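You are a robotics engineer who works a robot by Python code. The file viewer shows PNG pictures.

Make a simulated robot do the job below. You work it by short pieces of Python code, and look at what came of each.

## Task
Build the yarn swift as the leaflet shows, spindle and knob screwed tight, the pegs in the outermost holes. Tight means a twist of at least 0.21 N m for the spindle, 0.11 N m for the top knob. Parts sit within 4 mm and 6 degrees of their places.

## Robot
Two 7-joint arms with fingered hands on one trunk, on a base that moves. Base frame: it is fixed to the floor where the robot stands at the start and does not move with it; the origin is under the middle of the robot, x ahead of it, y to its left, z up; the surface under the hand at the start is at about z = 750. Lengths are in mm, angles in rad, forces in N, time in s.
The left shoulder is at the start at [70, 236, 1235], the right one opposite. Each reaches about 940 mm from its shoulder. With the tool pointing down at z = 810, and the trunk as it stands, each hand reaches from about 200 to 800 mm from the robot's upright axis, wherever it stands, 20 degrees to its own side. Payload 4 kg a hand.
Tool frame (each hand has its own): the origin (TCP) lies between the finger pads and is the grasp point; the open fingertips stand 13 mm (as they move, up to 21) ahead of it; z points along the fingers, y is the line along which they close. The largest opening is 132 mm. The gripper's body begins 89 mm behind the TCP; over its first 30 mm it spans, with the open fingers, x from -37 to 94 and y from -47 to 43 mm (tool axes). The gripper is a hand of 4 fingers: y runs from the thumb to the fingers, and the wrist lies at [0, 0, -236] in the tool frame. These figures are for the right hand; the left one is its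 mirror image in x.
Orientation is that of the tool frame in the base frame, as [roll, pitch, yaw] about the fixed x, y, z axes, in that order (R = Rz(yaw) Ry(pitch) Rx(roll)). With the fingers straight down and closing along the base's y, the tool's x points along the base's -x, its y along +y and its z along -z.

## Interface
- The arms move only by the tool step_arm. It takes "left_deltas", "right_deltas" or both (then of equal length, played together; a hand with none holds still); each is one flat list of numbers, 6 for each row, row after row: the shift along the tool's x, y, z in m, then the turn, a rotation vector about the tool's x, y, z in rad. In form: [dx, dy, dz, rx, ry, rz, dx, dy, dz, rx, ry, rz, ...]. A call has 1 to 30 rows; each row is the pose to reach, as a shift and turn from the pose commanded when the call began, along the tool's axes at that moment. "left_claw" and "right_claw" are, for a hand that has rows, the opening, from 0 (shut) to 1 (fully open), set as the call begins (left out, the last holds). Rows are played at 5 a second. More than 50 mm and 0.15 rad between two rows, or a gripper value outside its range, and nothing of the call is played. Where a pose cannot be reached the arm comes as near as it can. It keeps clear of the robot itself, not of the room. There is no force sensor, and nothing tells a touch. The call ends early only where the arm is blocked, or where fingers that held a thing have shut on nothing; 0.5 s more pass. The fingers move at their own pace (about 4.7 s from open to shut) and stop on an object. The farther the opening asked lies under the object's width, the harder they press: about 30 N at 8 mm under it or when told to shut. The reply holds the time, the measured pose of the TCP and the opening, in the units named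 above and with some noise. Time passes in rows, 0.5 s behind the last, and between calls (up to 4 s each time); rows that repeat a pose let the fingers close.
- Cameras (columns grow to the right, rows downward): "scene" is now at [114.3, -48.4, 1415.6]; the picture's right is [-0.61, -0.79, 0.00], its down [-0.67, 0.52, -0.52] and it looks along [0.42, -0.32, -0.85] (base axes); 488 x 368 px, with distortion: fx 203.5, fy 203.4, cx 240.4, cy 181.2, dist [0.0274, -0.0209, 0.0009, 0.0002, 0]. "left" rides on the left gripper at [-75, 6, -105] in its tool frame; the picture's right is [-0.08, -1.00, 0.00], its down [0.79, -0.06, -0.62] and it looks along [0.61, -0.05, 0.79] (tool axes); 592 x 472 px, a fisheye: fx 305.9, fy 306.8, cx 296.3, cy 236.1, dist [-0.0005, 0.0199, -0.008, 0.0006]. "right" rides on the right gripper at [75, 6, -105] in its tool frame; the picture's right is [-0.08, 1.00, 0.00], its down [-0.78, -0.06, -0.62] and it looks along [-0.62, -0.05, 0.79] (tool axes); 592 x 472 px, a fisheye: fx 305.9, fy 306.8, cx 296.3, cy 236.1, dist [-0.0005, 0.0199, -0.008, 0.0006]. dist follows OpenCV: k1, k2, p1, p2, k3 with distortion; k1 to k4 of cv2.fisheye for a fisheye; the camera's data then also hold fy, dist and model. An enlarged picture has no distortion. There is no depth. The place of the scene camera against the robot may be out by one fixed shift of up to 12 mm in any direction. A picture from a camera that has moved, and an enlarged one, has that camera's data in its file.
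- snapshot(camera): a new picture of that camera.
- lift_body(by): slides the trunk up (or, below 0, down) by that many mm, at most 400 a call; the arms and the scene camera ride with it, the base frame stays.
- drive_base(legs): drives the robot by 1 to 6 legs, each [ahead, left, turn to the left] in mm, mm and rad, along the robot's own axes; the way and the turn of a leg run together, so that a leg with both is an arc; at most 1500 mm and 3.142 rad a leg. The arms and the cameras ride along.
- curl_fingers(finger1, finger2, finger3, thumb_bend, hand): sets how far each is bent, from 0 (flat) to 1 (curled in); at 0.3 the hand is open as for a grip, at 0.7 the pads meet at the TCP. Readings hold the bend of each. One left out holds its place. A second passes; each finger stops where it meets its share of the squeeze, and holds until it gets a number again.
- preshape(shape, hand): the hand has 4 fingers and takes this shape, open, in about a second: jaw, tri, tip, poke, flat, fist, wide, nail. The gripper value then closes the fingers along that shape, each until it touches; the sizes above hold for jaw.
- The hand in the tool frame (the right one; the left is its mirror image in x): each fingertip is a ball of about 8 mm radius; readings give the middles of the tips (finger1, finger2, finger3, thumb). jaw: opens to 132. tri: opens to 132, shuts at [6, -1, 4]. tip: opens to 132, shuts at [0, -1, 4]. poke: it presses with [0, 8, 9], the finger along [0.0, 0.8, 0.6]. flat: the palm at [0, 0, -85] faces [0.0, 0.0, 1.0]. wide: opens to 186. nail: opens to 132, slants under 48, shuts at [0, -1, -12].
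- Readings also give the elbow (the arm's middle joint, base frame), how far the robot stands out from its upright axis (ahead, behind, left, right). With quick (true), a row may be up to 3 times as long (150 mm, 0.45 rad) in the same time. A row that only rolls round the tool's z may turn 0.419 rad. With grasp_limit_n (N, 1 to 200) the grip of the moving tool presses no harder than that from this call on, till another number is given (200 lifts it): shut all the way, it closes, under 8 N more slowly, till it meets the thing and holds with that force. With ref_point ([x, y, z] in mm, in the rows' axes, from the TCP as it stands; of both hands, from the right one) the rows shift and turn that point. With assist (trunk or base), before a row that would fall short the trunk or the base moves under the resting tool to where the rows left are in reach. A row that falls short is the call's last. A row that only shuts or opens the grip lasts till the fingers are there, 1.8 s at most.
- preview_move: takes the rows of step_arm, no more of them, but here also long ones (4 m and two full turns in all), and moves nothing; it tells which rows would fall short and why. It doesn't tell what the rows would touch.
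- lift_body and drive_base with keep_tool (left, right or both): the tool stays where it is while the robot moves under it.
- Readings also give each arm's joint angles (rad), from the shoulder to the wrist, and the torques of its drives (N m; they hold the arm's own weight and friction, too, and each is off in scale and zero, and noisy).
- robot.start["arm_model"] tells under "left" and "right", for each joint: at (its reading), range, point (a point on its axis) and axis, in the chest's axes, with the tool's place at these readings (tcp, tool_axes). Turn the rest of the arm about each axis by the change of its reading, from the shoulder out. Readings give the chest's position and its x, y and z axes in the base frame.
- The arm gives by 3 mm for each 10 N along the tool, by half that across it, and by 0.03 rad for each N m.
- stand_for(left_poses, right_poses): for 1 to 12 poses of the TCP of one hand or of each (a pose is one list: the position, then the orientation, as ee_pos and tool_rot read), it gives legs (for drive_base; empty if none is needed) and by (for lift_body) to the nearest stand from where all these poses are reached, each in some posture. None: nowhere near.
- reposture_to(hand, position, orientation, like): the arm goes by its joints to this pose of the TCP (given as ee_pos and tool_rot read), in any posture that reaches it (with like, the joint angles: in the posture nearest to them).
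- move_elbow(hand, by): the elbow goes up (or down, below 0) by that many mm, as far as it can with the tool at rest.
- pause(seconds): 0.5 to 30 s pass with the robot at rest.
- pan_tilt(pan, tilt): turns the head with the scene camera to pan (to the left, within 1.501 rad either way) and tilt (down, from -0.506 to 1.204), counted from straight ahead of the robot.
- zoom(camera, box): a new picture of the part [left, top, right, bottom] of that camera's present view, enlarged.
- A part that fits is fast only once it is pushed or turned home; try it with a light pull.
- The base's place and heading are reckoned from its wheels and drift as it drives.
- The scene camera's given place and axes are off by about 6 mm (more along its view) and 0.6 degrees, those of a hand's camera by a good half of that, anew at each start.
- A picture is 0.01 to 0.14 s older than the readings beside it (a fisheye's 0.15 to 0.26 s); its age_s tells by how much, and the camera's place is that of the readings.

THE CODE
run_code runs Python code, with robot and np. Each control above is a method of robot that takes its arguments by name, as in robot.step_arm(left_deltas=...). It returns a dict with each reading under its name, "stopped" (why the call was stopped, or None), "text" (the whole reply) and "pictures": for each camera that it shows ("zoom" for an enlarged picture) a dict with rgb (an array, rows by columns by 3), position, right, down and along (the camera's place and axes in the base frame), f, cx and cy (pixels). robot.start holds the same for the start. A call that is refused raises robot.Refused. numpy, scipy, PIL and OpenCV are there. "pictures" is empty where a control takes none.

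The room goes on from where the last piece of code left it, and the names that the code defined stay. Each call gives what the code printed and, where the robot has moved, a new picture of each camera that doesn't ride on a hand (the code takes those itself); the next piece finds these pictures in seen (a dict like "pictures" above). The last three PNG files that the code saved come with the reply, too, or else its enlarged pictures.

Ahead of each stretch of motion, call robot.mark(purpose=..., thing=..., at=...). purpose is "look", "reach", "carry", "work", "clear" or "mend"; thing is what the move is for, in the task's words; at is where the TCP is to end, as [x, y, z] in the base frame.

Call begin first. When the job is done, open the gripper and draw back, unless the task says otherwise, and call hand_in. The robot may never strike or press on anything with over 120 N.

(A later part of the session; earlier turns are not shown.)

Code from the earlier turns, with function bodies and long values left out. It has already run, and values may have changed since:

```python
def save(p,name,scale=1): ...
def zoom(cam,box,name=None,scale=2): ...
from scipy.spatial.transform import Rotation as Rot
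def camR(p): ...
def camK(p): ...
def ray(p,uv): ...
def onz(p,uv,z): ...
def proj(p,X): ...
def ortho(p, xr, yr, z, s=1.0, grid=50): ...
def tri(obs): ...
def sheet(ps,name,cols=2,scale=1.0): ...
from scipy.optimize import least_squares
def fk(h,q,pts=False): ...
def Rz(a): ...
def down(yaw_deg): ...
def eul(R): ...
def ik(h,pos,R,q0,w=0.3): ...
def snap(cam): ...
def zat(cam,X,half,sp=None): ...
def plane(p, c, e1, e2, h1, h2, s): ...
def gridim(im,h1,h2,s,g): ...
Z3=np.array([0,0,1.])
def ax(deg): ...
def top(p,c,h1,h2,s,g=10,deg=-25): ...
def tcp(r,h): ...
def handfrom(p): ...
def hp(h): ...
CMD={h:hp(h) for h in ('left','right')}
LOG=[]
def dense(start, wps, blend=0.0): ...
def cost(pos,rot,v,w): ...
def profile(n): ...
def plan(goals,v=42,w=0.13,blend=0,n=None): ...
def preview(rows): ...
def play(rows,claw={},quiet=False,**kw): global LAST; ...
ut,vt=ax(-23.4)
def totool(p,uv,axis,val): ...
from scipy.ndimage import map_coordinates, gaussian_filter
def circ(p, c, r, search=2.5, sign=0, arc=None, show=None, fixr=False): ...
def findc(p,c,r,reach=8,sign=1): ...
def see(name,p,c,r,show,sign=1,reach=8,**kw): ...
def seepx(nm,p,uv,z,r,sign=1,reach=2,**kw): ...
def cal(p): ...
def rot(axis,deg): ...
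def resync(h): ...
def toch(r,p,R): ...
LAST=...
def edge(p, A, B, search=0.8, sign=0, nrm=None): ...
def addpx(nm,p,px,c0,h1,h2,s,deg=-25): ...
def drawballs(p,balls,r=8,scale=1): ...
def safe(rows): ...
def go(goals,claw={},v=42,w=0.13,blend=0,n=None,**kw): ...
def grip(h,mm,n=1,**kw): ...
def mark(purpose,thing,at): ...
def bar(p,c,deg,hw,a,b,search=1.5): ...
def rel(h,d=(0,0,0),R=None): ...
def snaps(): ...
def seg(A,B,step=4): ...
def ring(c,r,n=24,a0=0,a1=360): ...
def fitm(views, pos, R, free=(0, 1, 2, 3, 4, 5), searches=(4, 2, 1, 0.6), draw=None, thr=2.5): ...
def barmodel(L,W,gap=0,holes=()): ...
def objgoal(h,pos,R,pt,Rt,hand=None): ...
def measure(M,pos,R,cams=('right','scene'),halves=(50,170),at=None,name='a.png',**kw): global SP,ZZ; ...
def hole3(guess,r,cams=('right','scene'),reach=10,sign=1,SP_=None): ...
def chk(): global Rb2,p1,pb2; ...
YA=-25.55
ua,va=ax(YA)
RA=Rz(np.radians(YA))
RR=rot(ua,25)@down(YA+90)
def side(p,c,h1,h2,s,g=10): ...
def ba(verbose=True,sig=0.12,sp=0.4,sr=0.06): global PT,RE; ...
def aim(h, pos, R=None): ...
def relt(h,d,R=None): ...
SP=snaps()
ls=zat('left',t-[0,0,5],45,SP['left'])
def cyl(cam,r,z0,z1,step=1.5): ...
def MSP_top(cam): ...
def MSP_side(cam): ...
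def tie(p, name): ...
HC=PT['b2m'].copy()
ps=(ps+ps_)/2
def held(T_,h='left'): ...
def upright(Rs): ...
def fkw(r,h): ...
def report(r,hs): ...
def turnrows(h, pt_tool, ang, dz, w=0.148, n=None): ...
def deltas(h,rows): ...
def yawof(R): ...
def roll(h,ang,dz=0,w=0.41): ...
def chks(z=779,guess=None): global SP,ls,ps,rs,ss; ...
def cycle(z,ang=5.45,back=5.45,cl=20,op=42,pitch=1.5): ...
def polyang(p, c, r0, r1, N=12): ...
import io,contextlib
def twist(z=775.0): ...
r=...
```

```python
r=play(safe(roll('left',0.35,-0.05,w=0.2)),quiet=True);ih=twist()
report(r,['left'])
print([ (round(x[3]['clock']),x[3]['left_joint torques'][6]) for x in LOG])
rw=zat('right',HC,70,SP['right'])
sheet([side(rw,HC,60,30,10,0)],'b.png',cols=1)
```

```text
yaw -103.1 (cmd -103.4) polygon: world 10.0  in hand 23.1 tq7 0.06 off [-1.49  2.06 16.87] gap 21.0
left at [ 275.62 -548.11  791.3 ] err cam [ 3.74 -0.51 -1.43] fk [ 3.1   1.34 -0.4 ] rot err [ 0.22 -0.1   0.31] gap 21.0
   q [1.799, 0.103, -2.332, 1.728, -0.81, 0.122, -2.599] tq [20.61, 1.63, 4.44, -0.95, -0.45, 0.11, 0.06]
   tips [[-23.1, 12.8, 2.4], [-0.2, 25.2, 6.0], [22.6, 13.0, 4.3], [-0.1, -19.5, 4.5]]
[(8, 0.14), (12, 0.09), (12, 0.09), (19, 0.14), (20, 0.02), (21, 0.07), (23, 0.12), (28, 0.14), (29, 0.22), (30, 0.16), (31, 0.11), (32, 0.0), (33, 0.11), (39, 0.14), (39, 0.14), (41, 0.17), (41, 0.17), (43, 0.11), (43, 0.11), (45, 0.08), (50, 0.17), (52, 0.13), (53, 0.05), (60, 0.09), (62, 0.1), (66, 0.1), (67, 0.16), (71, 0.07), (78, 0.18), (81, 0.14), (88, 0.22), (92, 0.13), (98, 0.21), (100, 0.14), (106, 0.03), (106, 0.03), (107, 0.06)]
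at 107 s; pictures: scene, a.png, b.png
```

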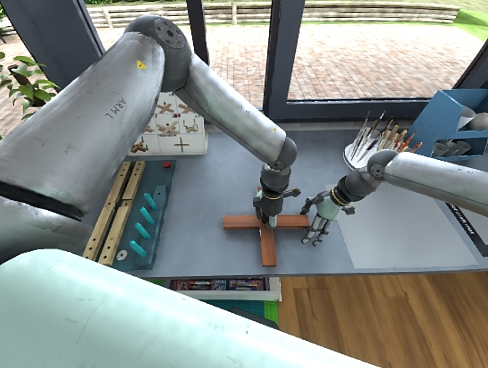

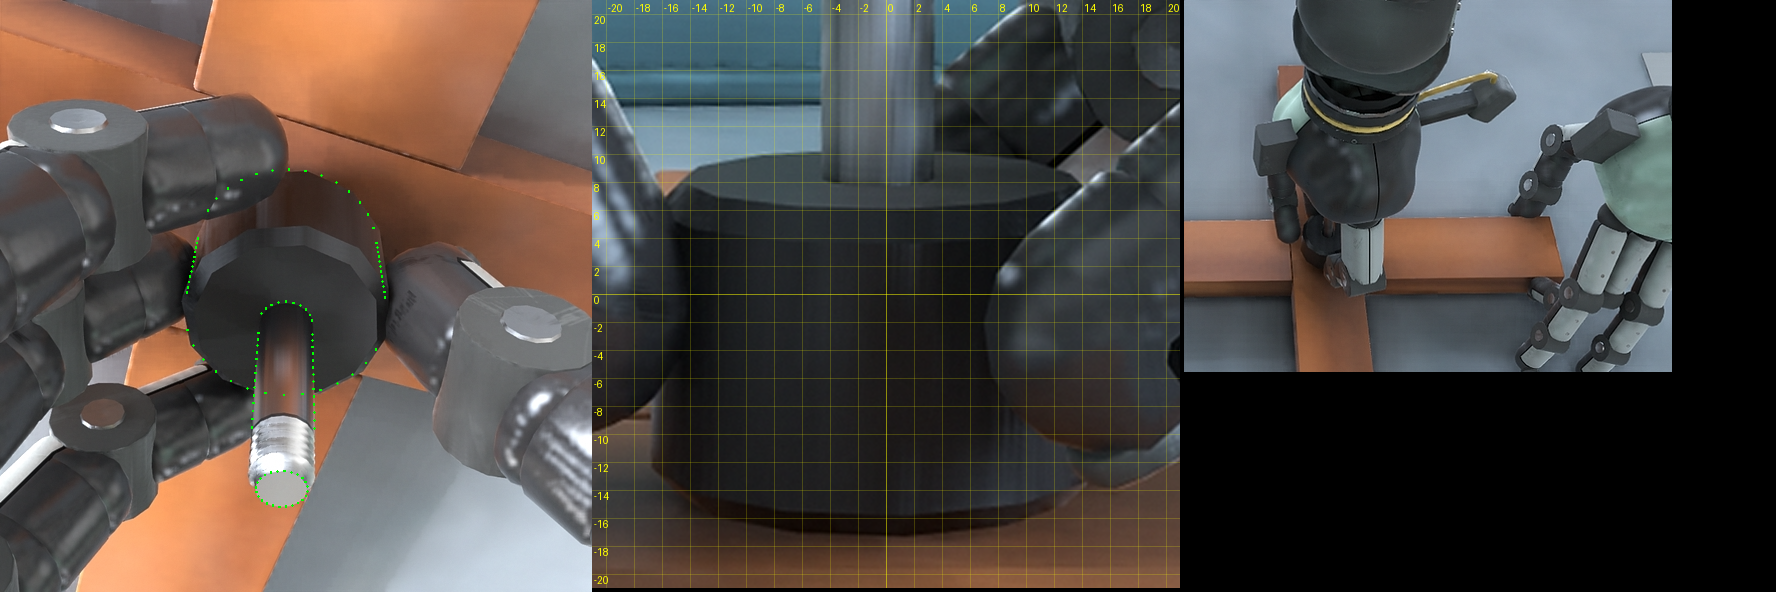

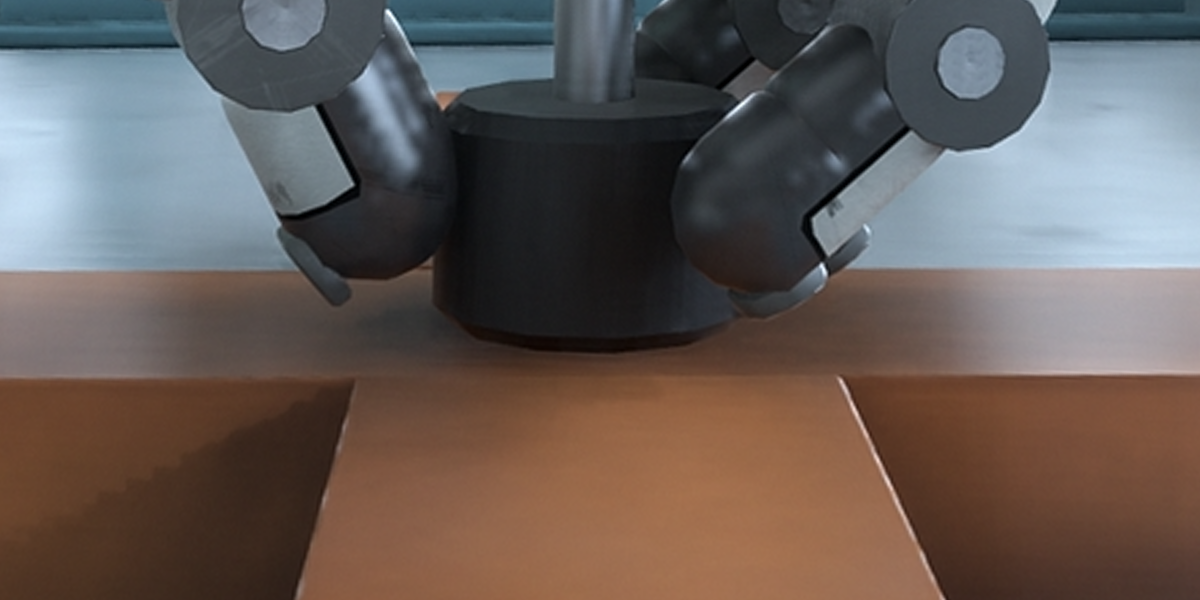

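```python
play({'left':[CMD['left']]*2},{'left':42},quiet=True)
play(safe(roll('left',-2.75)),quiet=True)
ih=twist()
off=chks(775)
r=play({'left':[relt('left',[off[0]*0.8,(off[1]-1.5)*0.8,0])]*5},{'left':12})
ih=twist()
for i in range(3):
    r=play(roll('left',0.3,0,w=0.2),quiet=True);ih=twist();print(r['left_fingertips'])
    if r['left_joint torques'][6]<-0.25: break
```

```text
yaw 54.7 (cmd 54.2) polygon: world 10.0  in hand 15.3 tq7 0.14 off [ 1.96  1.17 17.61] gap 42.3
fit [ 273.18 -548.66  775.  ] rpy [0. 0. 0.] med 0.21 [61]
fit [ 273.11 -548.8   775.  ] rpy [0. 0. 0.] med 0.18 [63]
in tool [ 1.67  1.22 17.35] yaw 54.72268334598292
left at [ 275.13 -549.46  790.32] err cam [ 3.85 -0.64 -2.41] fk [ 3.31  2.66 -1.81] rot err [ 0.11 -0.07  0.47] gap 22.8
   q [1.501, 0.272, -1.906, 1.658, -1.22, -0.094, -0.051] tq [21.75, -1.28, 7.27, 2.95, -0.23, 0.43, 0.08]
   tips [[-22.9, 6.4, 0.1], [0.5, 26.2, 5.1], [22.9, 5.6, 0.2], [-0.5, -17.0, 2.7]]
yaw 54.6 (cmd 54.2) polygon: world 13.5  in hand 18.9 tq7 0.08 off [-2.04  3.6  16.24] gap 22.8
yaw 37.9 (cmd 37.0) polygon: world 5.0  in hand 27.1 tq7 -0.22 off [ 1.01  2.36 17.11] gap 20.4
[[-22.7, 5.4, 0.9], [0.1, 25.7, 6.2], [23.3, 4.2, 0.7], [-0.5, -17.0, 2.7]]
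yaw 20.9 (cmd 19.8) polygon: world 23.5  in hand 2.6 tq7 -0.31 off [-0.75  4.25 17.09] gap 18.6
[[-22.8, 3.3, 0.3], [0.1, 25.7, 6.2], [23.0, 1.8, 0.2], [-0.5, -17.0, 2.7]]
at 113 s; pictures: scene, a.png
```

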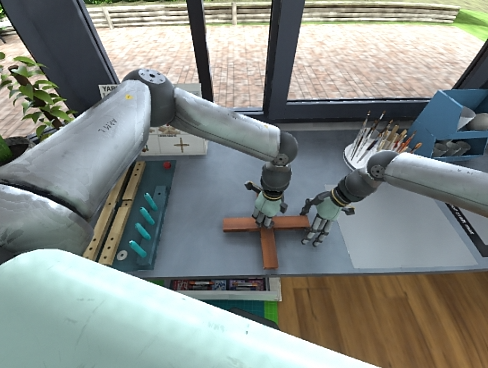

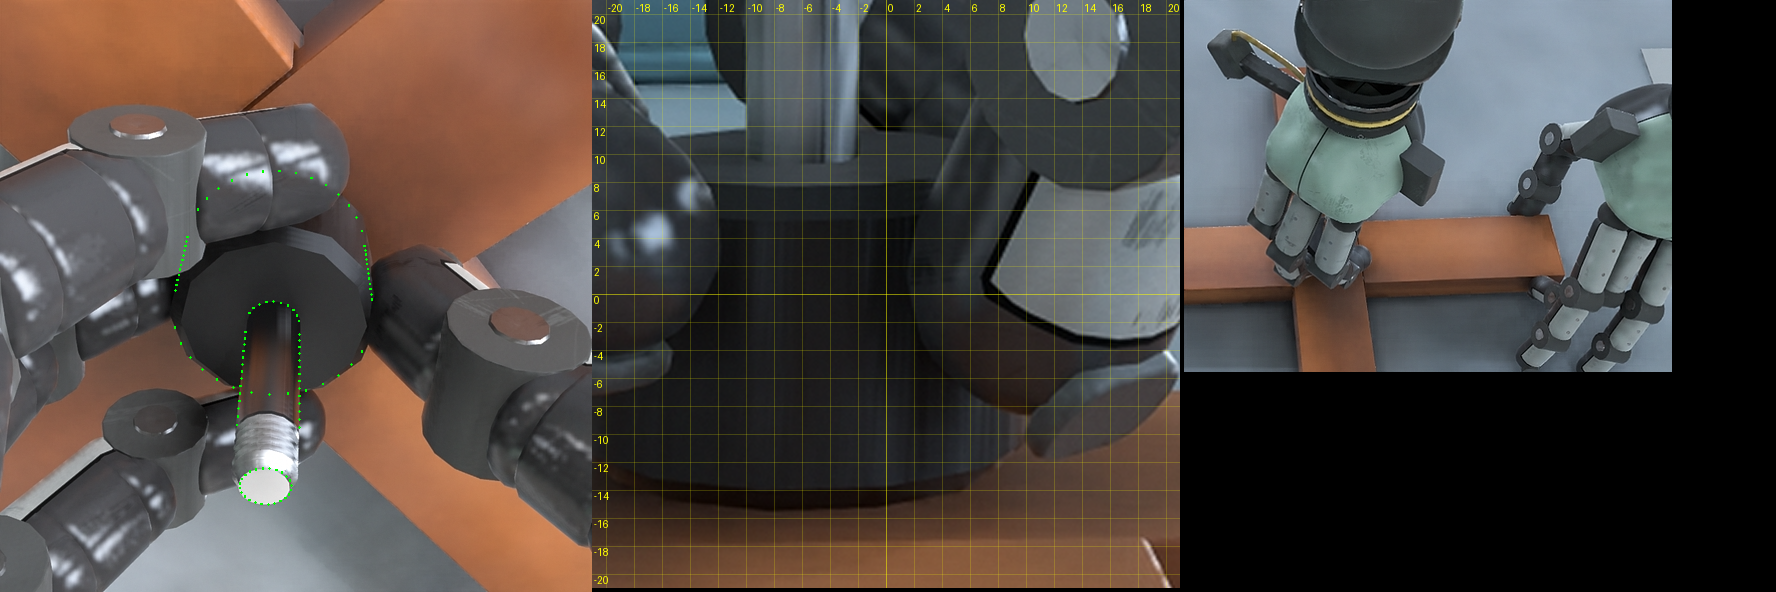

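```python
def basepose(cams=('scene','left'),guess=None,yaw=None):
    global HC,YA,ua,va,RA
    SP_=snaps();g_=HC if guess is None else guess
    p,R=fitm([(zat(c_,g_,h_,SP_[c_]),MX0) for h_ in (160,) for c_ in cams],[g_[0],g_[1],775.3],Rz(np.radians(YA if yaw is None else yaw)),free=(0,1,5),searches=(7,4,2,1,0.6))
    HC=p;YA=np.degrees(eul(R)[2]);ua,va=ax(YA);RA=Rz(np.radians(YA))
MX0=np.vstack([barmodel(300,44,0),barmodel(300,44,22.4)@np.kron(np.eye(2),Rz(np.pi/2).T)])
basepose(guess=ps,yaw=-23.5)
mark('clear','spindle and base',CMD['left'][0]+[0,0,70])
play({'left':[CMD['left']]*4,'right':[CMD['right']]*4},{'left':44,'right':70},quiet=True)
twist();basepose()
gR=HC-300*va;gR[2]=880
r=go({'left':[rel('left',[0,0,72])],'right':[rel('right',-10*va+[0,0,35]),(gR,RR)]},v=36,blend=20)
r=robot.preshape(shape='nail',hand='left');LAST=r;print(r['left_fingertips'])
```

```text
fit [ 274.18 -547.5   775.3 ] rpy [  0.     0.   -24.64] med 0.39 [183, 162]
yaw 20.0 (cmd 19.8) polygon: world 26.5  in hand 6.5 tq7 0.2 off [-1.42  3.33 17.71] gap 43.9
fit [ 273.21 -546.09  775.3 ] rpy [  0.     0.   -23.77] med 0.33 [202, 239]
left at [ 272.65 -549.46  864.31] err cam [ 1.37 -0.63 -0.42] fk [ 1.88  1.99 -0.56] rot err [-0.02 -0.16  0.24] gap 43.9
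   q [1.73, 0.271, -1.969, 1.787, -1.187, 0.073, -0.534] tq [21.67, 0.95, 6.55, -1.37, -0.09, -0.04, 0.15]
   tips [[-22.7, 30.4, 5.4], [-0.6, 30.7, 5.5], [22.6, 30.6, 4.9], [0.0, -30.0, 3.6]]
right at [ 153.23 -820.88  881.08] err cam [ 0.94 -0.24  1.08] fk [0.75 2.63 3.06] rot err [ 0.02 -0.01 -0.03] gap 70.1
   q [1.649, 0.75, -1.918, 1.351, -1.154, 0.529, -1.225] tq [19.48, -0.13, 6.99, -1.26, 0.41, 0.28, 0.14]
   tips [[23.2, 102.6, -11.5], [1.5, 41.9, 6.2], [-23.0, 100.4, -11.5], [0.5, -43.7, 4.0]]
[[-23.1, 94.1, -5.2], [0.9, 73.0, 5.4], [22.8, 96.0, -5.9], [0.7, -73.5, 4.0]]
at 119 s; pictures: scene, a.png
```

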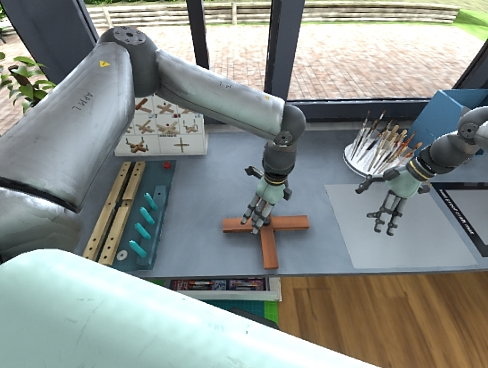

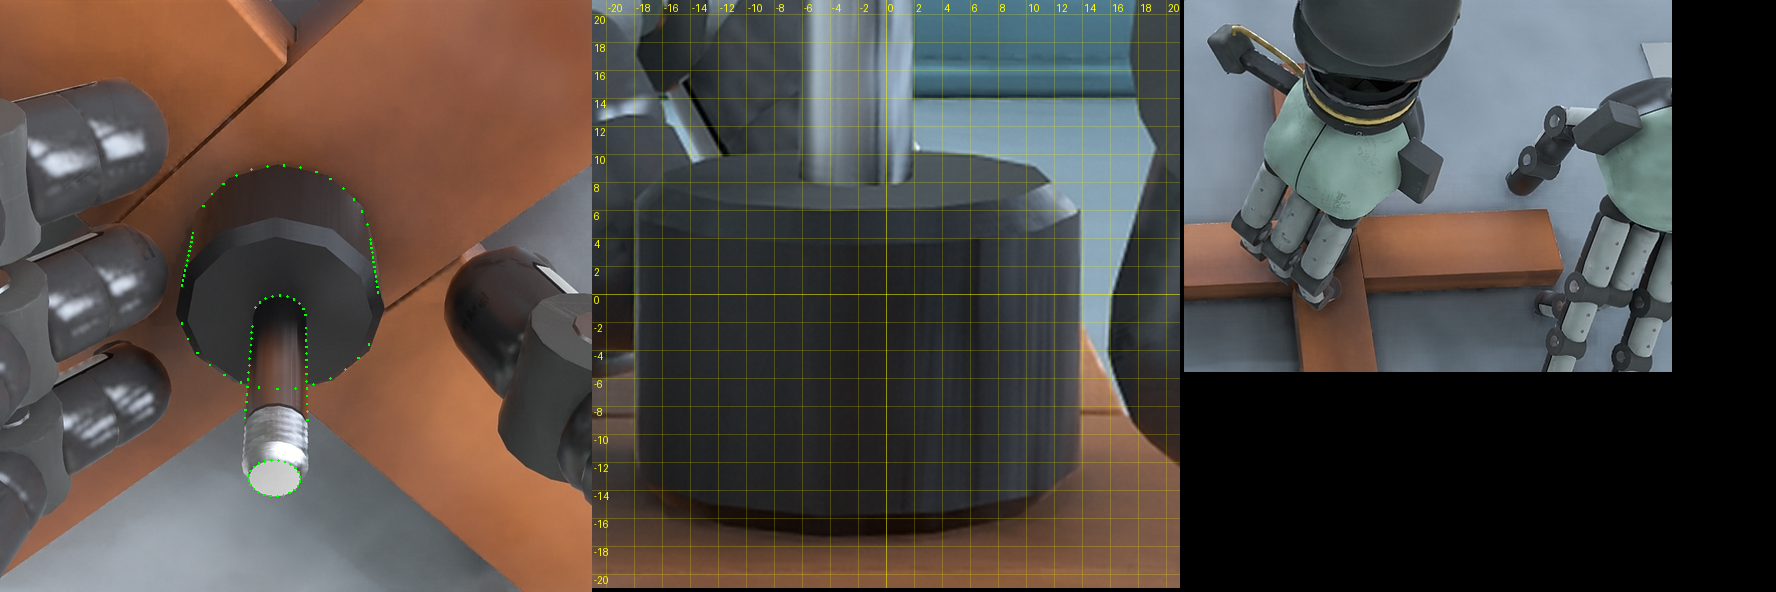

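```python
basepose(('scene','left','right'))
SP=snaps();sh=[]
ST=HC+[0,0,55]
ls=zat('left',ST-[0,0,15],35,SP['left']);rs=zat('right',ST-[0,0,15],35,SP['right']);ss=zat('scene',ST-[0,0,15],35,SP['scene'])
dr=[]
ps,_=fitm([(p,MSP_top) for p in (ls,rs,ss)],HC,np.eye(3),free=(0,1,2),searches=(3,1.5,0.8,0.5),thr=1.0,draw=dr)
for p in (ls,rs,ss): q_,_=fitm([(p,MSP_top)],ps,np.eye(3),free=(0,1),searches=(1.5,0.8,0.5),thr=1.0)
print('polygon',polyang(ls,ps+[0,0,22],13,14.8))
sw=zat('scene',PT['wa'],40,SP['scene'])
sheet(dr+[top(cal(sw),PT['wa'],49,49,6,10,-23.4),SP['right']],'a.png',cols=3);print(PT['wa'],PT['a1c'],PT['a1h1'])
```

```text
fit [ 273.18 -546.08  775.3 ] rpy [  0.     0.   -23.77] med 0.28 [211, 305, 273]
fit [ 273.3  -546.38  773.86] rpy [0. 0. 0.] med 0.18 [103, 60, 80]
fit [ 273.34 -546.42  773.86] rpy [0. 0. 0.] med 0.11 [106]
fit [ 273.19 -545.07  773.86] rpy [0. 0. 0.] med 0.09 [77]
fit [ 273.25 -546.24  773.86] rpy [0. 0. 0.] med 0.21 [76]
polygon 25.5
[381.25 -79.67 763.37] [ 574.03 -116.28  767.66] [390.08 -37.56 776.71]
at 119 s; pictures: a.png
```

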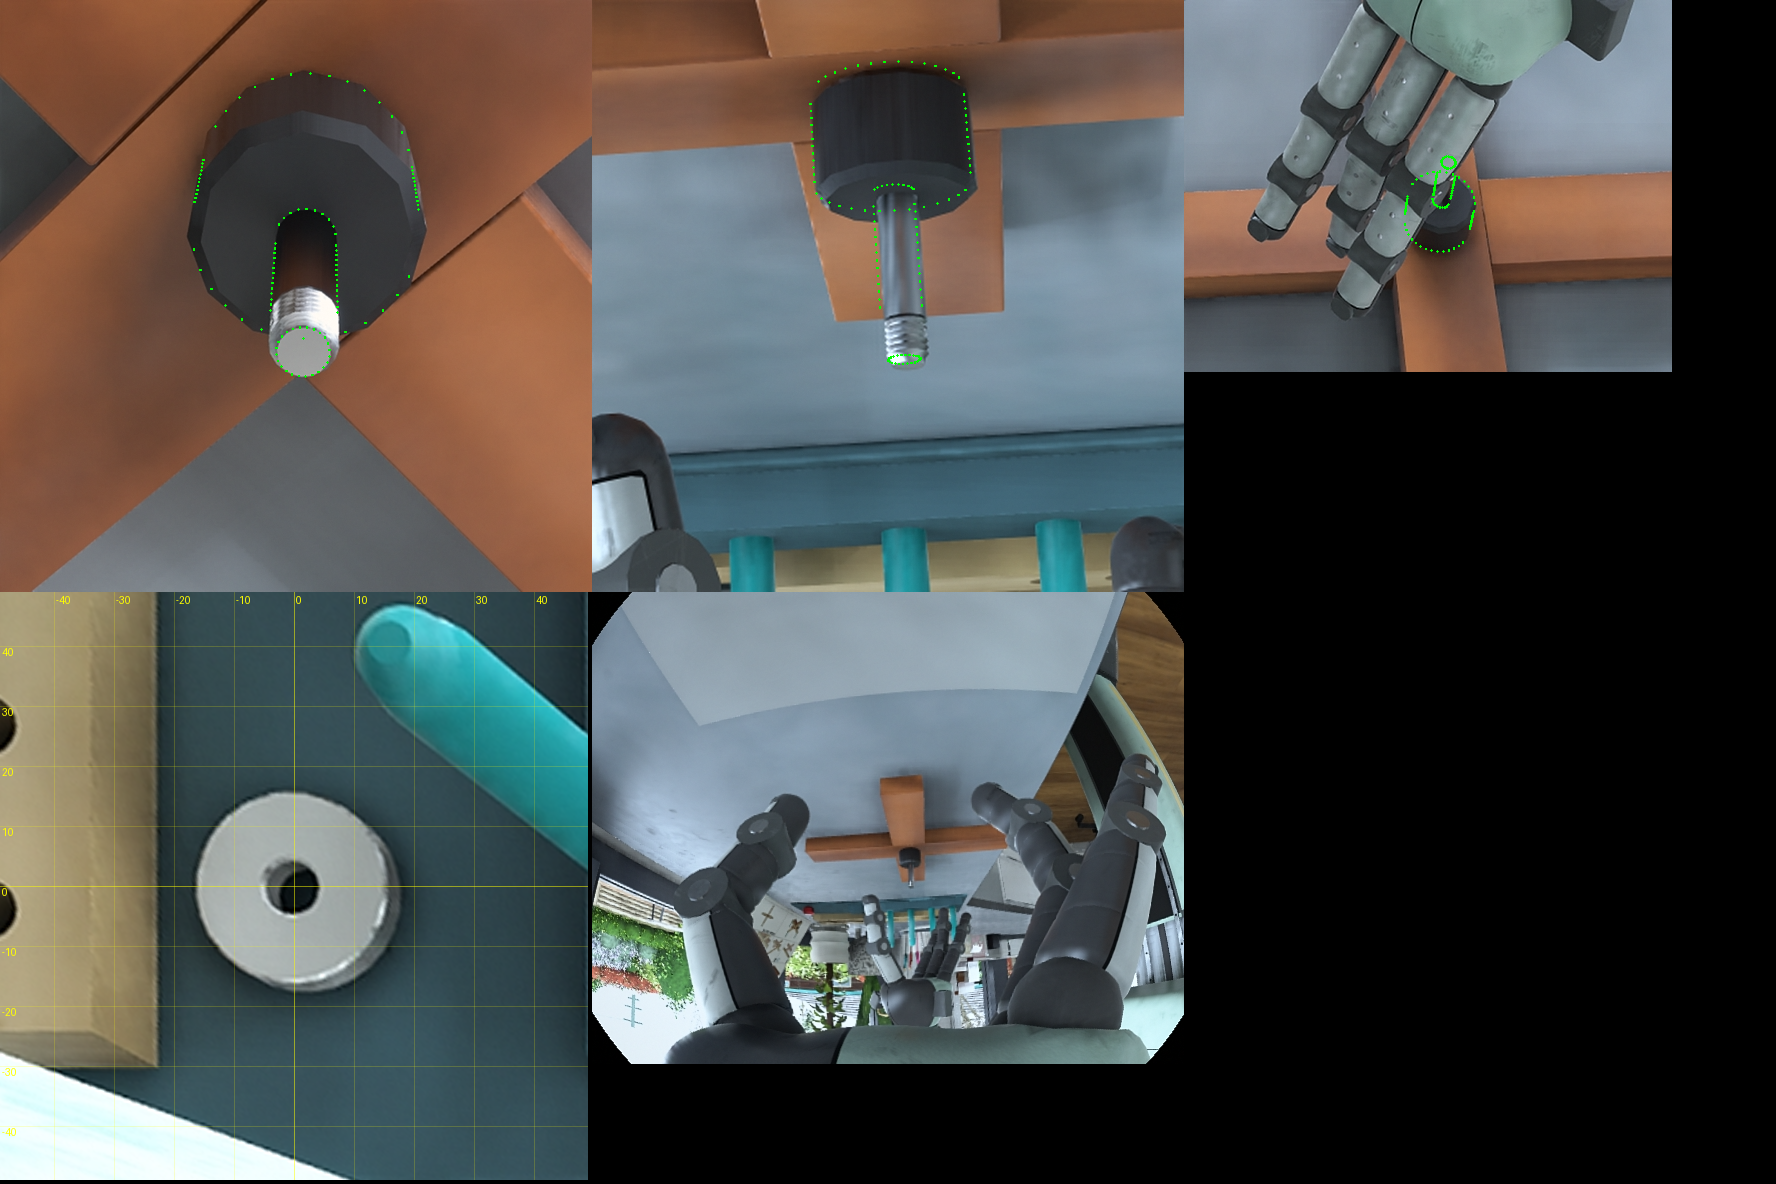

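```python
HC[:2]=[273.25,-546.2]
RW=down(66.6);WA=PT['wa'].copy()
def at(p,z): return np.array([p[0],p[1],z],float)
wp=[(at(WA+95*ut-125*vt,912),down(58)),(at(WA+75*ut-15*vt,912),RW),(at(WA+45*ut,880),RW),(at(WA,815),RW)]
rows=plan({'left':wp},v=38,blend=22);print(len(rows['left']));preview(rows)
q=np.array(LAST['left_joint angles'])
for p,R in rows['left']:
    q,e=ik('left',*toch(LAST,p,R),q);print((p-WA)@np.c_[ut,vt,Z3]+[0,0,WA[2]],q,round(e,1))
```

```text
18
left hand would fall short: row 12, 13, 14, 15, 16, 17, 18 (row 12: joint 3, 5 at its end (1 is at the shoulder); short by 4.0 mm and 0.0 rad; another posture of the arm reaches the last pose; with assist the robot looks for a place from which the rows are in reach)
left fingertips at the last pose, as now bent (base frame): [[304.0, -21.0, 818.0], [314.0, -50.0, 808.0], [284.0, -62.0, 819.0], [449.0, -107.0, 809.0]]
[  85.74 -461.73  866.43] [ 1.73  0.3  -1.97  1.81 -1.19  0.07 -0.52] 0.0
[  86.48 -434.92  870.06] [ 1.75  0.38 -1.97  1.89 -1.2   0.06 -0.48] 0.0
[  87.46 -399.17  874.89] [ 1.76  0.48 -1.98  1.98 -1.21  0.04 -0.43] 0.0
[  88.45 -363.43  879.73] [ 1.78  0.58 -1.99  2.06 -1.22  0.02 -0.39] 0.0
[  89.43 -327.68  884.57] [ 1.81  0.69 -2.01  2.13 -1.23  0.01 -0.37] 0.0
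[  90.41 -291.94  889.41] [ 1.83  0.81 -2.03  2.18 -1.25  0.   -0.36] 0.0
[  91.39 -256.19  894.24] [ 1.86  0.92 -2.04  2.23 -1.27 -0.   -0.36] 0.0
[  92.38 -220.44  899.08] [ 1.89  1.04 -2.06  2.26 -1.3  -0.   -0.38] 0.0
[  93.36 -184.7   903.92] [ 1.92  1.16 -2.07  2.28 -1.34 -0.   -0.41] 0.0
[  94.34 -148.95  908.76] [ 1.96  1.28 -2.08  2.28 -1.4  -0.   -0.45] 0.0
[  92.6  -113.1   911.84] [ 1.99  1.41 -2.08  2.28 -1.45 -0.   -0.5 ] 0.0
[ 86.38 -77.56 912.  ] [ 2.48  1.5  -2.57  2.27 -1.47 -0.01 -0.57] 1.0
[ 79.92 -42.06 912.  ] [ 2.44  1.51 -2.57  2.21 -1.47 -0.03 -0.59] 27.1
[ 66.38 -11.66 902.6 ] [ 2.39  1.57 -2.57  2.16 -1.47 -0.08 -0.64] 46.4
[ 43.56  -1.34 876.91] [ 1.69  1.81 -1.85  2.28 -1.47 -0.12 -0.76] 0.0
[ 22.59  -0.   847.64] [ 1.65  1.85 -1.93  2.3  -1.37 -0.2  -0.79] 0.0
[  7.19  -0.   825.38] [ 1.62  1.86 -2.01  2.3  -1.28 -0.26 -0.82] 0.0
[  0.   0. 815.] [ 1.6   1.87 -2.04  2.3  -1.24 -0.29 -0.84] 0.0
at 119 s; pictures: scene
```

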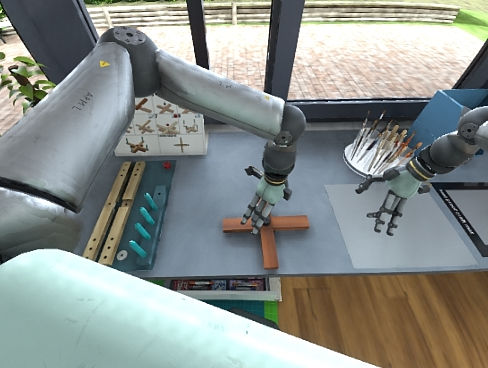

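```python
def toch2(r,p,R,dz=0,dyaw=0,dxy=(0,0)):
    Rc=Rz(np.radians(dyaw))@np.array(r['chest axes']).T;return Rc.T@(p-np.array(r['chest position'])-[dxy[0],dxy[1],dz]),Rc.T@R
PG=[PT['sptop']-(66+55*k)*ut for k in range(4)]
tests={'wa_cross':(at(WA+75*ut-15*vt,915),RW),'wa':(at(WA,765),RW),'a2':(at(PT['a2c'],778),down(-23)),'a2hi':(at(PT['a2c'],930),down(-23)),'kn':(np.array([712,-308,778.]),down(-23)),
'p4':(at(PG[3],850),down(66)),'p4hi':(at(PG[3],900),down(66)),'A':(at(HC,805),down(66)),'hf':(at(HC+200*ua,890),down(66)),'hr':(at(HC-200*va,890),down(66)),'hrhi':(at(HC-200*va,930),down(66)),'hn':(at(HC-200*ua,930),down(66)),'hl':(at(HC+200*va,950),down(66))}
for dz in (0,70,110):
    print('dz',dz)
    for k,(p,R) in tests.items():
        q,e=ik('left',*toch2(LAST,p,R,dz),np.array([1.7,0.8,-2.0,1.6,-1.1,0.1,-1.0]));print('  ',k,q,round(e,1))
```

```text
dz 0
   wa_cross [ 1.14  1.72 -1.22  2.24 -1.47  0.01 -0.69] 0.0
   wa [ 1.48  1.77 -2.14  2.21 -1.01 -0.35 -0.9 ] 0.0
   a2 [ 1.69  1.46 -2.21  1.47 -1.06  0.07 -2.76] 0.0
   a2hi [ 2.44  1.47 -2.57  1.5  -1.47  0.1  -2.79] 22.3
   kn [ 1.55  0.58 -2.57  0.69 -0.77  0.7  -2.37] 0.0
   p4 [ 1.65  1.67 -1.98  2.48 -1.36 -0.26 -0.45] 0.0
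   p4hi [ 1.36  1.69 -1.5   2.51 -1.47 -0.07 -0.41] 11.3
   A [ 1.51  0.28 -1.87  1.68 -1.26 -0.09  0.15] 0.0
   hf [ 1.65  0.13 -1.95  0.88 -1.33  0.3  -0.46] 0.0
   hr [ 1.63 -0.33 -1.84  0.86 -1.38  0.23 -0.03] 0.0
   hrhi [ 1.7  -0.33 -1.81  0.89 -1.42  0.28 -0.01] 0.0
   hn [ 1.78  0.06 -1.71  2.26 -1.33  0.08  0.96] 0.0
   hl [ 1.92  0.9  -1.91  2.26 -1.38  0.13  0.1 ] 0.0
dz 70
   wa_cross [ 1.67  1.68 -1.95  2.16 -1.34 -0.16 -0.76] 0.0
   wa [ 1.39  1.59 -2.32  2.05 -0.7  -0.37 -0.94] 0.0
   a2 [ 1.63  1.3  -2.48  1.37 -0.73  0.17 -2.65] 0.0
   a2hi [ 1.75  1.56 -1.97  1.55 -1.36  0.01 -2.8 ] 0.0
   kn [ 1.23  0.43 -2.57  0.23 -0.68  0.89 -2.36] 0.5
   p4 [ 1.53  1.57 -2.17  2.34 -1.08 -0.42 -0.57] 0.0
   p4hi [ 1.61  1.65 -2.04  2.44 -1.29 -0.32 -0.48] 0.0
   A [ 1.36  0.25 -1.9   1.54 -1.18 -0.18  0.05] 0.0
   hf [ 1.53  0.08 -1.99  0.78 -1.24  0.27 -0.48] 0.0
   hr [ 1.49 -0.38 -1.9   0.74 -1.31  0.17 -0.08] 0.0
   hrhi [ 1.57 -0.35 -1.86  0.82 -1.35  0.2  -0.05] 0.0
   hn [ 1.6   0.04 -1.82  2.18 -1.34 -0.12  0.89] 0.0
   hl [ 1.77  0.88 -1.98  2.21 -1.29 -0.04  0.06] 0.0
dz 110
   wa_cross [ 1.62  1.64 -2.05  2.1  -1.2  -0.21 -0.8 ] 0.0
   wa [ 1.29  1.46 -2.36  1.95 -0.54 -0.36 -0.93] 0.0
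   a2 [ 1.52  1.19 -2.57  1.29 -0.55  0.23 -2.55] 0.0
   a2hi [ 1.72  1.52 -2.07  1.52 -1.22  0.03 -2.79] 0.0
   kn [ 1.15  0.42 -2.57  0.2  -0.56  0.86 -2.27] 11.3
   p4 [ 1.46  1.49 -2.25  2.25 -0.91 -0.46 -0.64] 0.0
   p4hi [ 1.55  1.59 -2.14  2.36 -1.13 -0.4  -0.56] 0.0
   A [ 1.28  0.23 -1.91  1.45 -1.13 -0.22 -0.02] 0.0
   hf [ 1.46  0.04 -2.04  0.68 -1.17  0.3  -0.5 ] 0.0
   hr [ 1.34 -0.4  -1.78  0.58 -1.33 -0.01 -0.23] 1.8
   hrhi [ 1.49 -0.38 -1.9   0.74 -1.31  0.17 -0.08] 0.0
   hn [ 1.5   0.03 -1.88  2.12 -1.33 -0.22  0.83] 0.0
   hl [ 1.67  0.87 -2.01  2.15 -1.23 -0.13  0.01] 0.0
at 119 s; pictures: none, as the robot has not moved
```

```python
mark('reach','washer',at(WA,770))
r=robot.lift_body(by=90,keep_tool='right');LAST=r;print(r['stopped'],r['chest position'],r['trunk travel left (down, up)'])
CMD['left']=rel('left',[0,0,90]);report(r,['left','right'])
wp=[(at(WA+85*ut-125*vt,918),down(58)),(at(WA+65*ut-12*vt,915),RW),(at(WA+40*ut,880),RW),(at(WA,812),RW)]
r=go({'left':wp},{'left':42},v=38,blend=22)
```

```text
None [-102.7, -256.8, 1323.9] [-804.0, 136.0]
left at [ 271.82 -549.19  952.65] err cam [ 0.54 -0.36 -2.09] fk [ 0.93  1.65 -3.02] rot err [-0.04 -0.23  0.31] gap 131.9
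   q [1.728, 0.272, -1.969, 1.789, -1.187, 0.072, -0.534] tq [22.32, 1.27, 6.46, -0.86, -0.09, 0.08, 0.09]
   tips [[-22.9, 102.3, -12.2], [-0.1, 74.8, 5.4], [23.8, 101.5, -11.9], [-0.1, -76.8, 4.5]]
right at [ 153.32 -819.83  878.2 ] err cam [ 1.03  0.82 -1.8 ] fk [-0.05  1.84 -0.63] rot err [-0.05 -0.05  0.01] gap 70.1
   q [1.501, 0.681, -1.99, 1.229, -0.99, 0.511, -1.26] tq [21.35, 2.23, 5.82, -0.09, 0.21, 0.35, 0.09]
   tips [[23.2, 102.6, -11.5], [1.5, 41.9, 6.2], [-23.0, 100.4, -11.5], [0.5, -43.7, 4.0]]
left at [379.98 -78.65 813.51] err cam [-1.27  1.02  1.51] fk [-2.    2.2   1.67] rot err [ 0.2  -0.34  0.34] gap 40.9
   q [1.328, 1.669, -2.166, 2.126, -0.808, -0.382, -0.922] tq [3.48, 6.08, 4.22, 3.57, -0.07, 0.15, 0.17]
   tips [[-22.4, 103.0, -12.8], [-0.2, 28.7, -11.4], [22.7, 103.5, -11.4], [-0.5, -30.8, -12.9]]
at 125 s; pictures: scene
```

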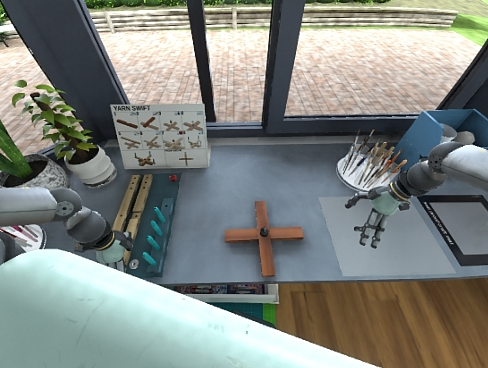

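```python
SP=snaps();t,R=handfrom(SP['left'])
def MWA(cam):
    a=np.degrees(np.arctan2(cam[1],cam[0]))
    return np.vstack([ring((0,0,0),16,36),ring((0,0,0),4.5,18),ring((0,0,-5),16,12,a-60,a+60)])
lw=zat('left',WA,30,SP['left']);sw=zat('scene',WA+[0,0,25],50,SP['scene']);rw=zat('right',WA+[0,0,35],50,SP['right']);dr=[]
pw,_=fitm([(lw,MWA)],WA,np.eye(3),free=(0,1),searches=(3,1.5,0.8,0.5),draw=dr)
print(R.T@(pw-t));sh=[]
print(circ(cal(lw),pw,16,1,0,show=sh),circ(cal(lw),pw,4.5,1,0,show=sh))
tips=np.array([[0,28.7,-11.6],[0,-30.6,-12.6]])@R.T+t
sheet([SP['left'],dr[0],drawballs(sw,tips),side(rw,t,49,49,6,5),drawballs(zat('left',t,45,SP['left']),tips),drawballs(rw,tips)],'a.png',cols=3)
```

```text
fit [380.13 -75.32 763.37] rpy [0. 0. 0.] med 0.15 [45]
[-2.85  1.37 50.16]
(array([380.2 , -74.59, 763.37]), np.float64(15.654833369422084), 0.03420883009713993) (array([380.21, -74.55, 763.37]), np.float64(4.303825303790299), 0.023170048762145345)
at 125 s; pictures: a.png
```

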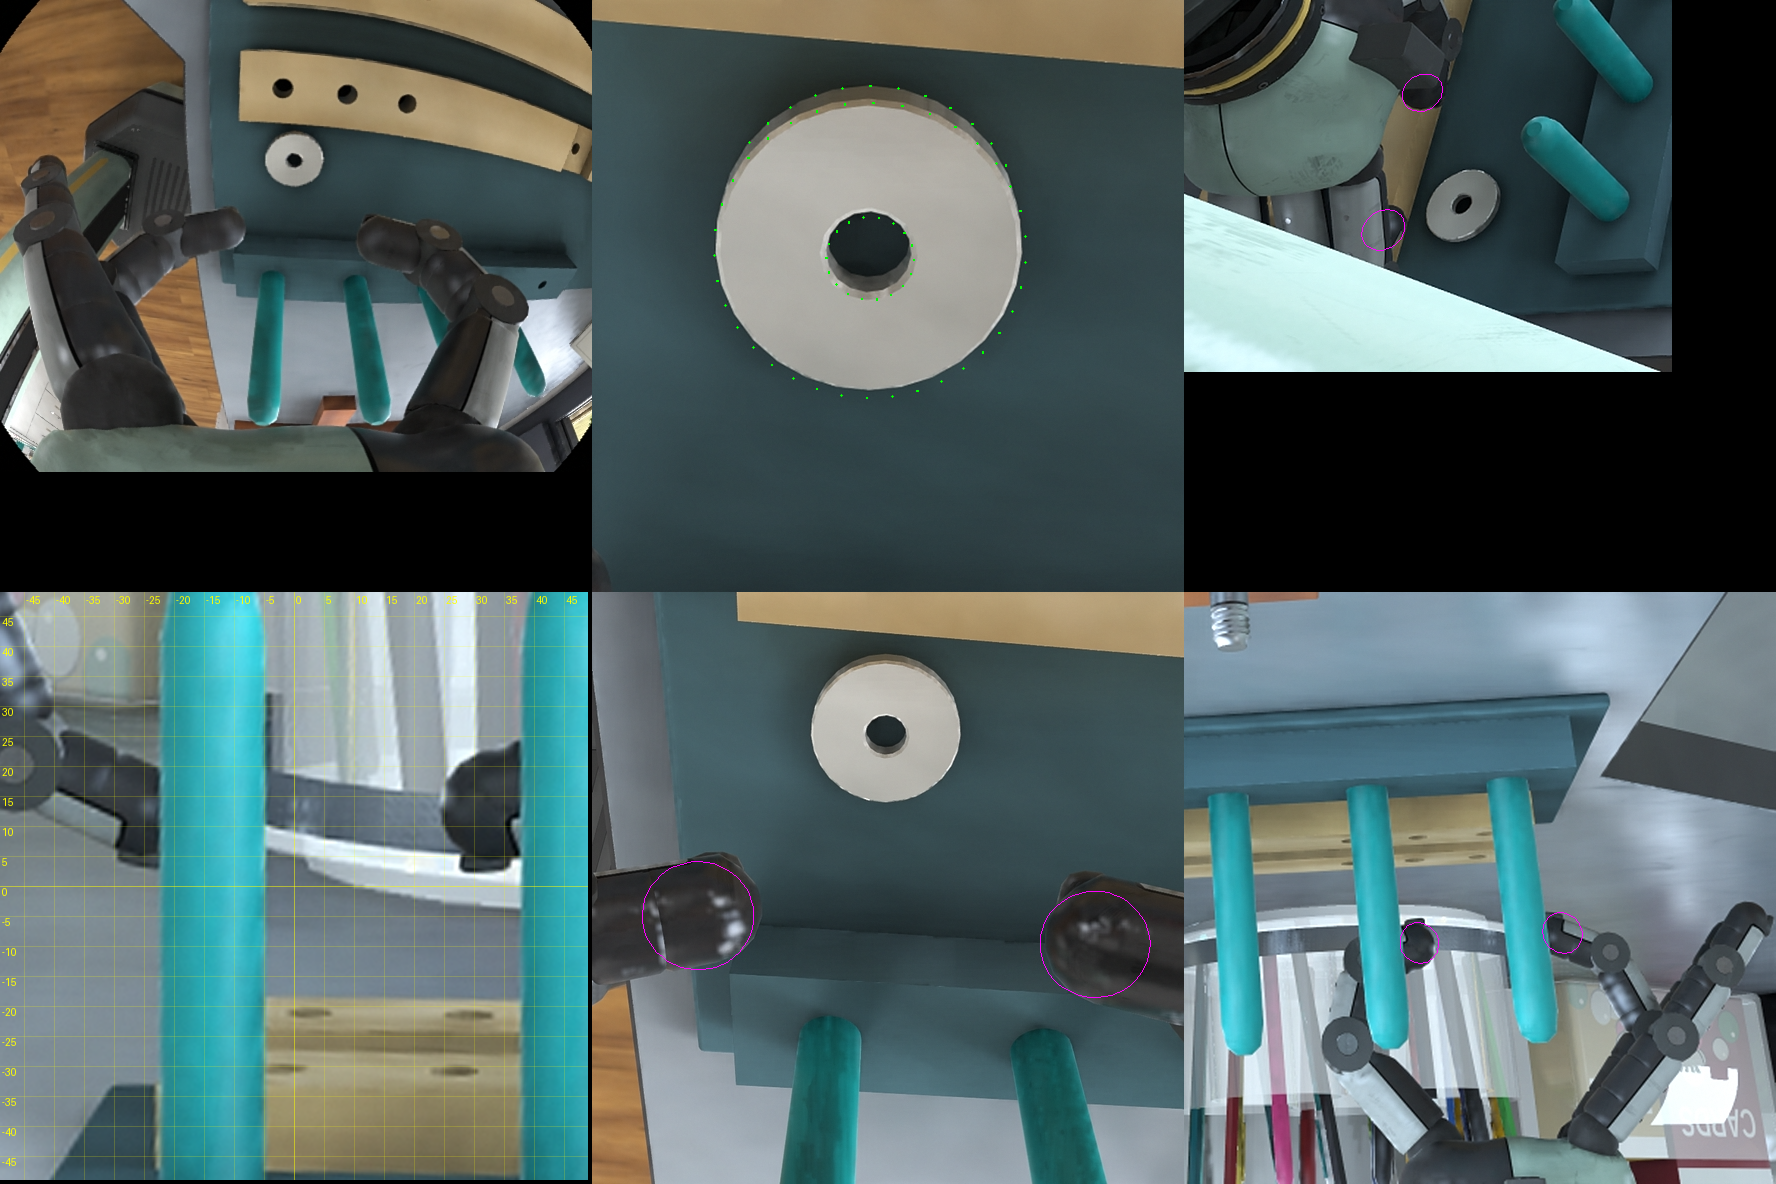

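```python
RAD={'wa':4.35,'a1c':4.4,'a2c':4.4}
def locate(cam,names,sp=None,rot_=False):
    # true camera position minus reported, from known landmarks
    sp=sp or snap(cam);ob=[];sh=[]
    for nm in names:
        q=cal(zat(cam,PT[nm],15,sp));r_=RAD.get(nm,4.8);c1,r1,e=circ(q,findc(q,PT[nm],r_,8),r_,1.2,1,show=sh);ob.append((PT[nm],ray(q,proj(q,c1))[0],q['position']))
    def f(x):
        o=[]
        for X,d,p in ob:
            d=Rot.from_rotvec(np.radians(x[3:])).apply(d);e=X-p-x[:3];o.append((e-d*(e@d))/0.08)
        return np.concatenate(o+[x[3:]/0.2,x[:3]/10])
    s=least_squares(f,np.zeros(6));print('camera offset',s.x,'rms',np.sqrt(np.mean(s.fun**2))*0.08);sheet(sh,'loc.png',cols=6);return s.x
dx=locate('left',['wa','a1h1','a1h2','a1h3','a1c'],SP['left'])
print('washer in tool',R.T@(WA-t-dx[:3]))
```

```text
camera offset [ 1.91 -4.1   3.    0.07  0.16 -0.01] rms 0.01946380231201389
washer in tool [-2.28  2.01 53.15]
at 125 s; pictures: loc.png
```

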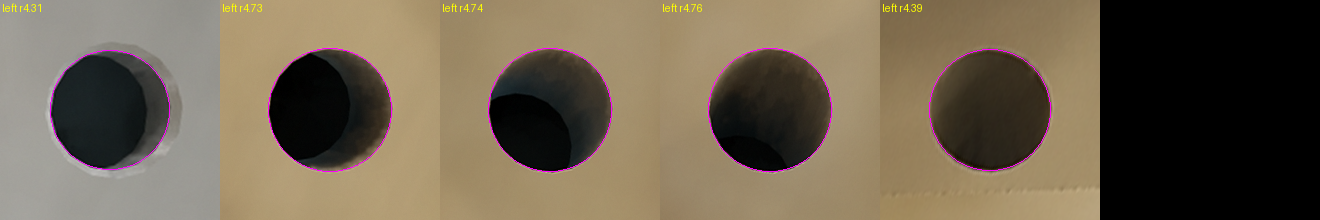

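```python
d=R@np.array([-2.3,2.0+0.9,61.3])
r=go({'left':[rel('left',d+[0,0,25]),rel('left',d)]},v=12)
```

```text
left at [378.57 -75.55 752.07] err cam [-1.27  0.65  1.37] fk [-0.8   2.3   0.92] rot err [ 0.2  -0.44  0.35] gap 42.3
   q [1.203, 1.504, -2.255, 1.976, -0.564, -0.374, -0.942] tq [4.19, 6.42, 2.44, 3.75, 0.2, 0.17, 0.03]
   tips [[-22.4, 103.0, -12.8], [-0.1, 27.7, -11.8], [22.7, 103.5, -11.4], [0.4, -31.0, -12.4]]
at 127 s; pictures: scene
```

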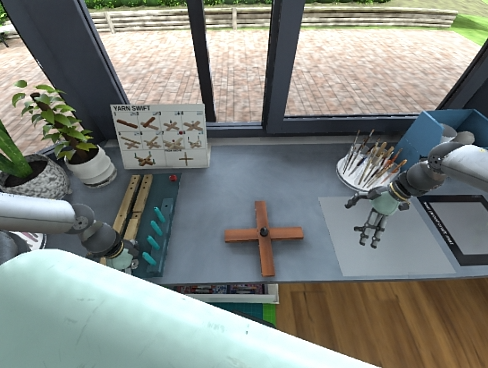

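```python
SP=snaps();t,R=handfrom(SP['left'])
dx=locate('left',['wa','a1h1','a1h2','a1h3'],SP['left'])
print('washer in tool',R.T@(WA-t-dx[:3]))
sheet([SP['left'],zat('left',WA,40,SP['left']),zat('scene',WA,40,SP['scene'])],'a.png',cols=3)
```

```text
camera offset [ 0.57 -3.41  0.97 -0.04  0.08  0.03] rms 0.012907006927213359
washer in tool [ -0.23  -2.27 -10.31]
at 127 s; pictures: loc.png, a.png
```

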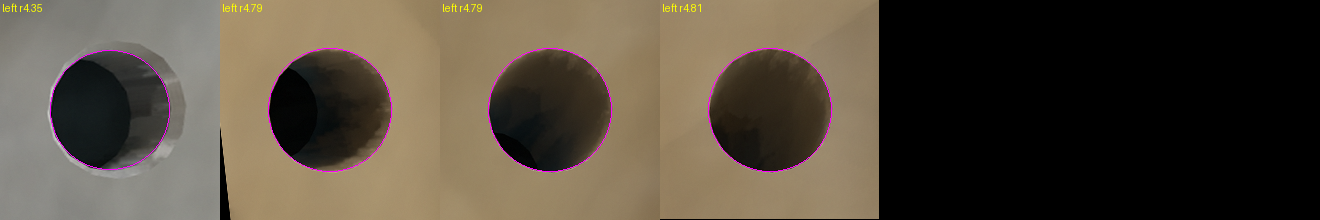

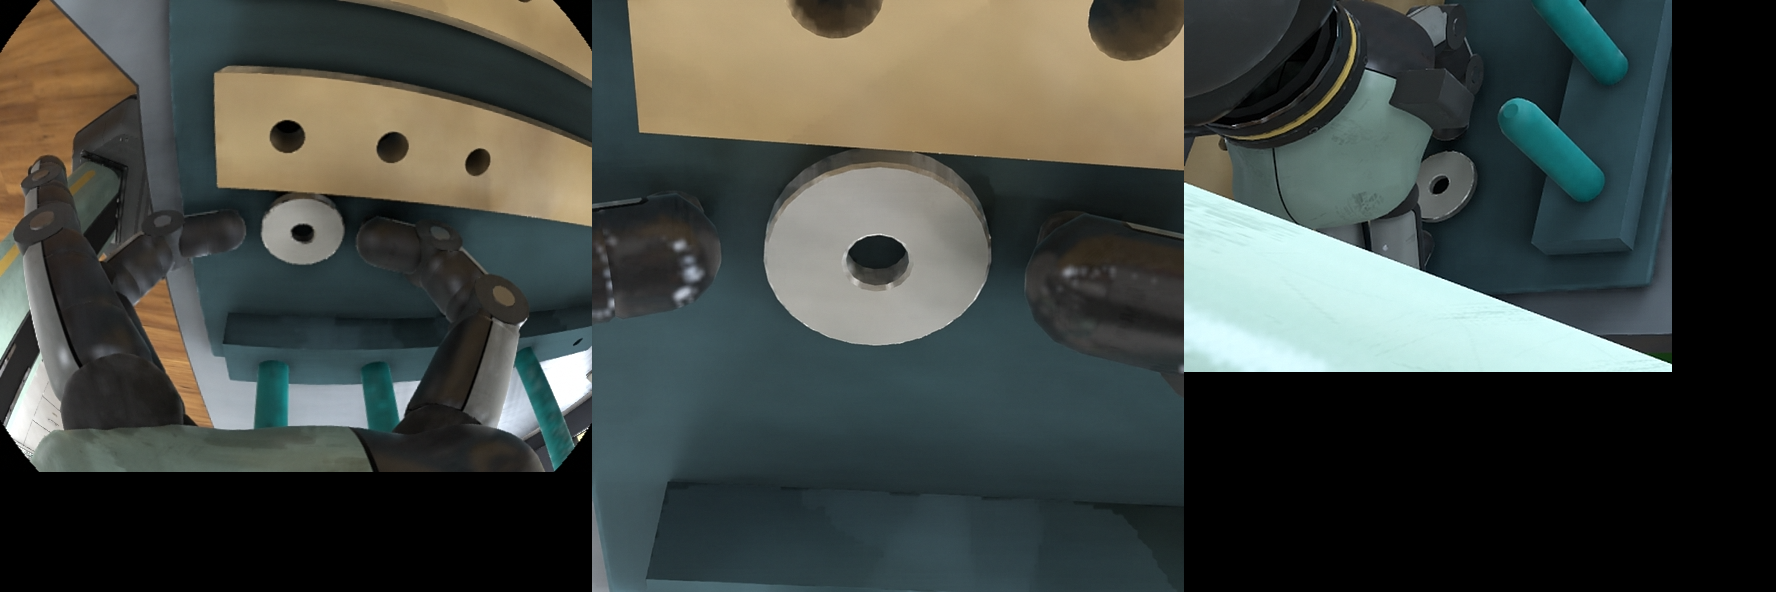

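```python
p=relt('left',[0,-0.8,0.8])
r=play({'left':[p]*7},{'left':0},grasp_limit_n=5)
a=zat('left',WA,40)
print(r['left_finger_gap'])
if r['left_finger_gap']<34:
    mark('carry','washer',at(HC,800))
    r=go({'left':[rel('left',[0,0,32])]},v=8)
SP=snaps();t,R=handfrom(SP['left'])
sheet([a,zat('left',t+[0,0,10],40,SP['left']),zat('scene',t+[0,0,10],40,SP['scene']),side(zat('right',t+[0,0,10],40,SP['right']),t,49,49,6,5)],'a.png',cols=2)
```

```text
left at [378.15 -79.48 751.94] err cam [-2.43 -2.96  2.04] fk [-0.34  0.71  1.13] rot err [ 0.01 -0.35  0.31] gap 26.8
   q [1.201, 1.501, -2.253, 1.974, -0.56, -0.374, -0.941] tq [2.81, 7.44, 1.47, 3.25, -0.28, 0.15, 0.13]
   tips [[-23.1, 94.1, -4.9], [0.1, 19.0, -12.9], [23.1, 93.9, -5.1], [0.6, -24.2, -13.5]]
26.8
left at [380.89 -76.49 780.2 ] err cam [ 0.32  0.04 -1.7 ] fk [-0.55  1.51 -1.37] rot err [ 0.16 -0.23  0.27] gap 23.2
   q [1.243, 1.588, -2.196, 2.047, -0.675, -0.377, -0.942] tq [3.85, 6.23, 3.7, 3.68, -0.06, 0.03, 0.12]
   tips [[-23.1, 86.8, 0.3], [0.6, 18.1, -11.1], [23.5, 88.5, -0.9], [-0.4, -23.2, -13.2]]
at 131 s; pictures: scene, a.png
```

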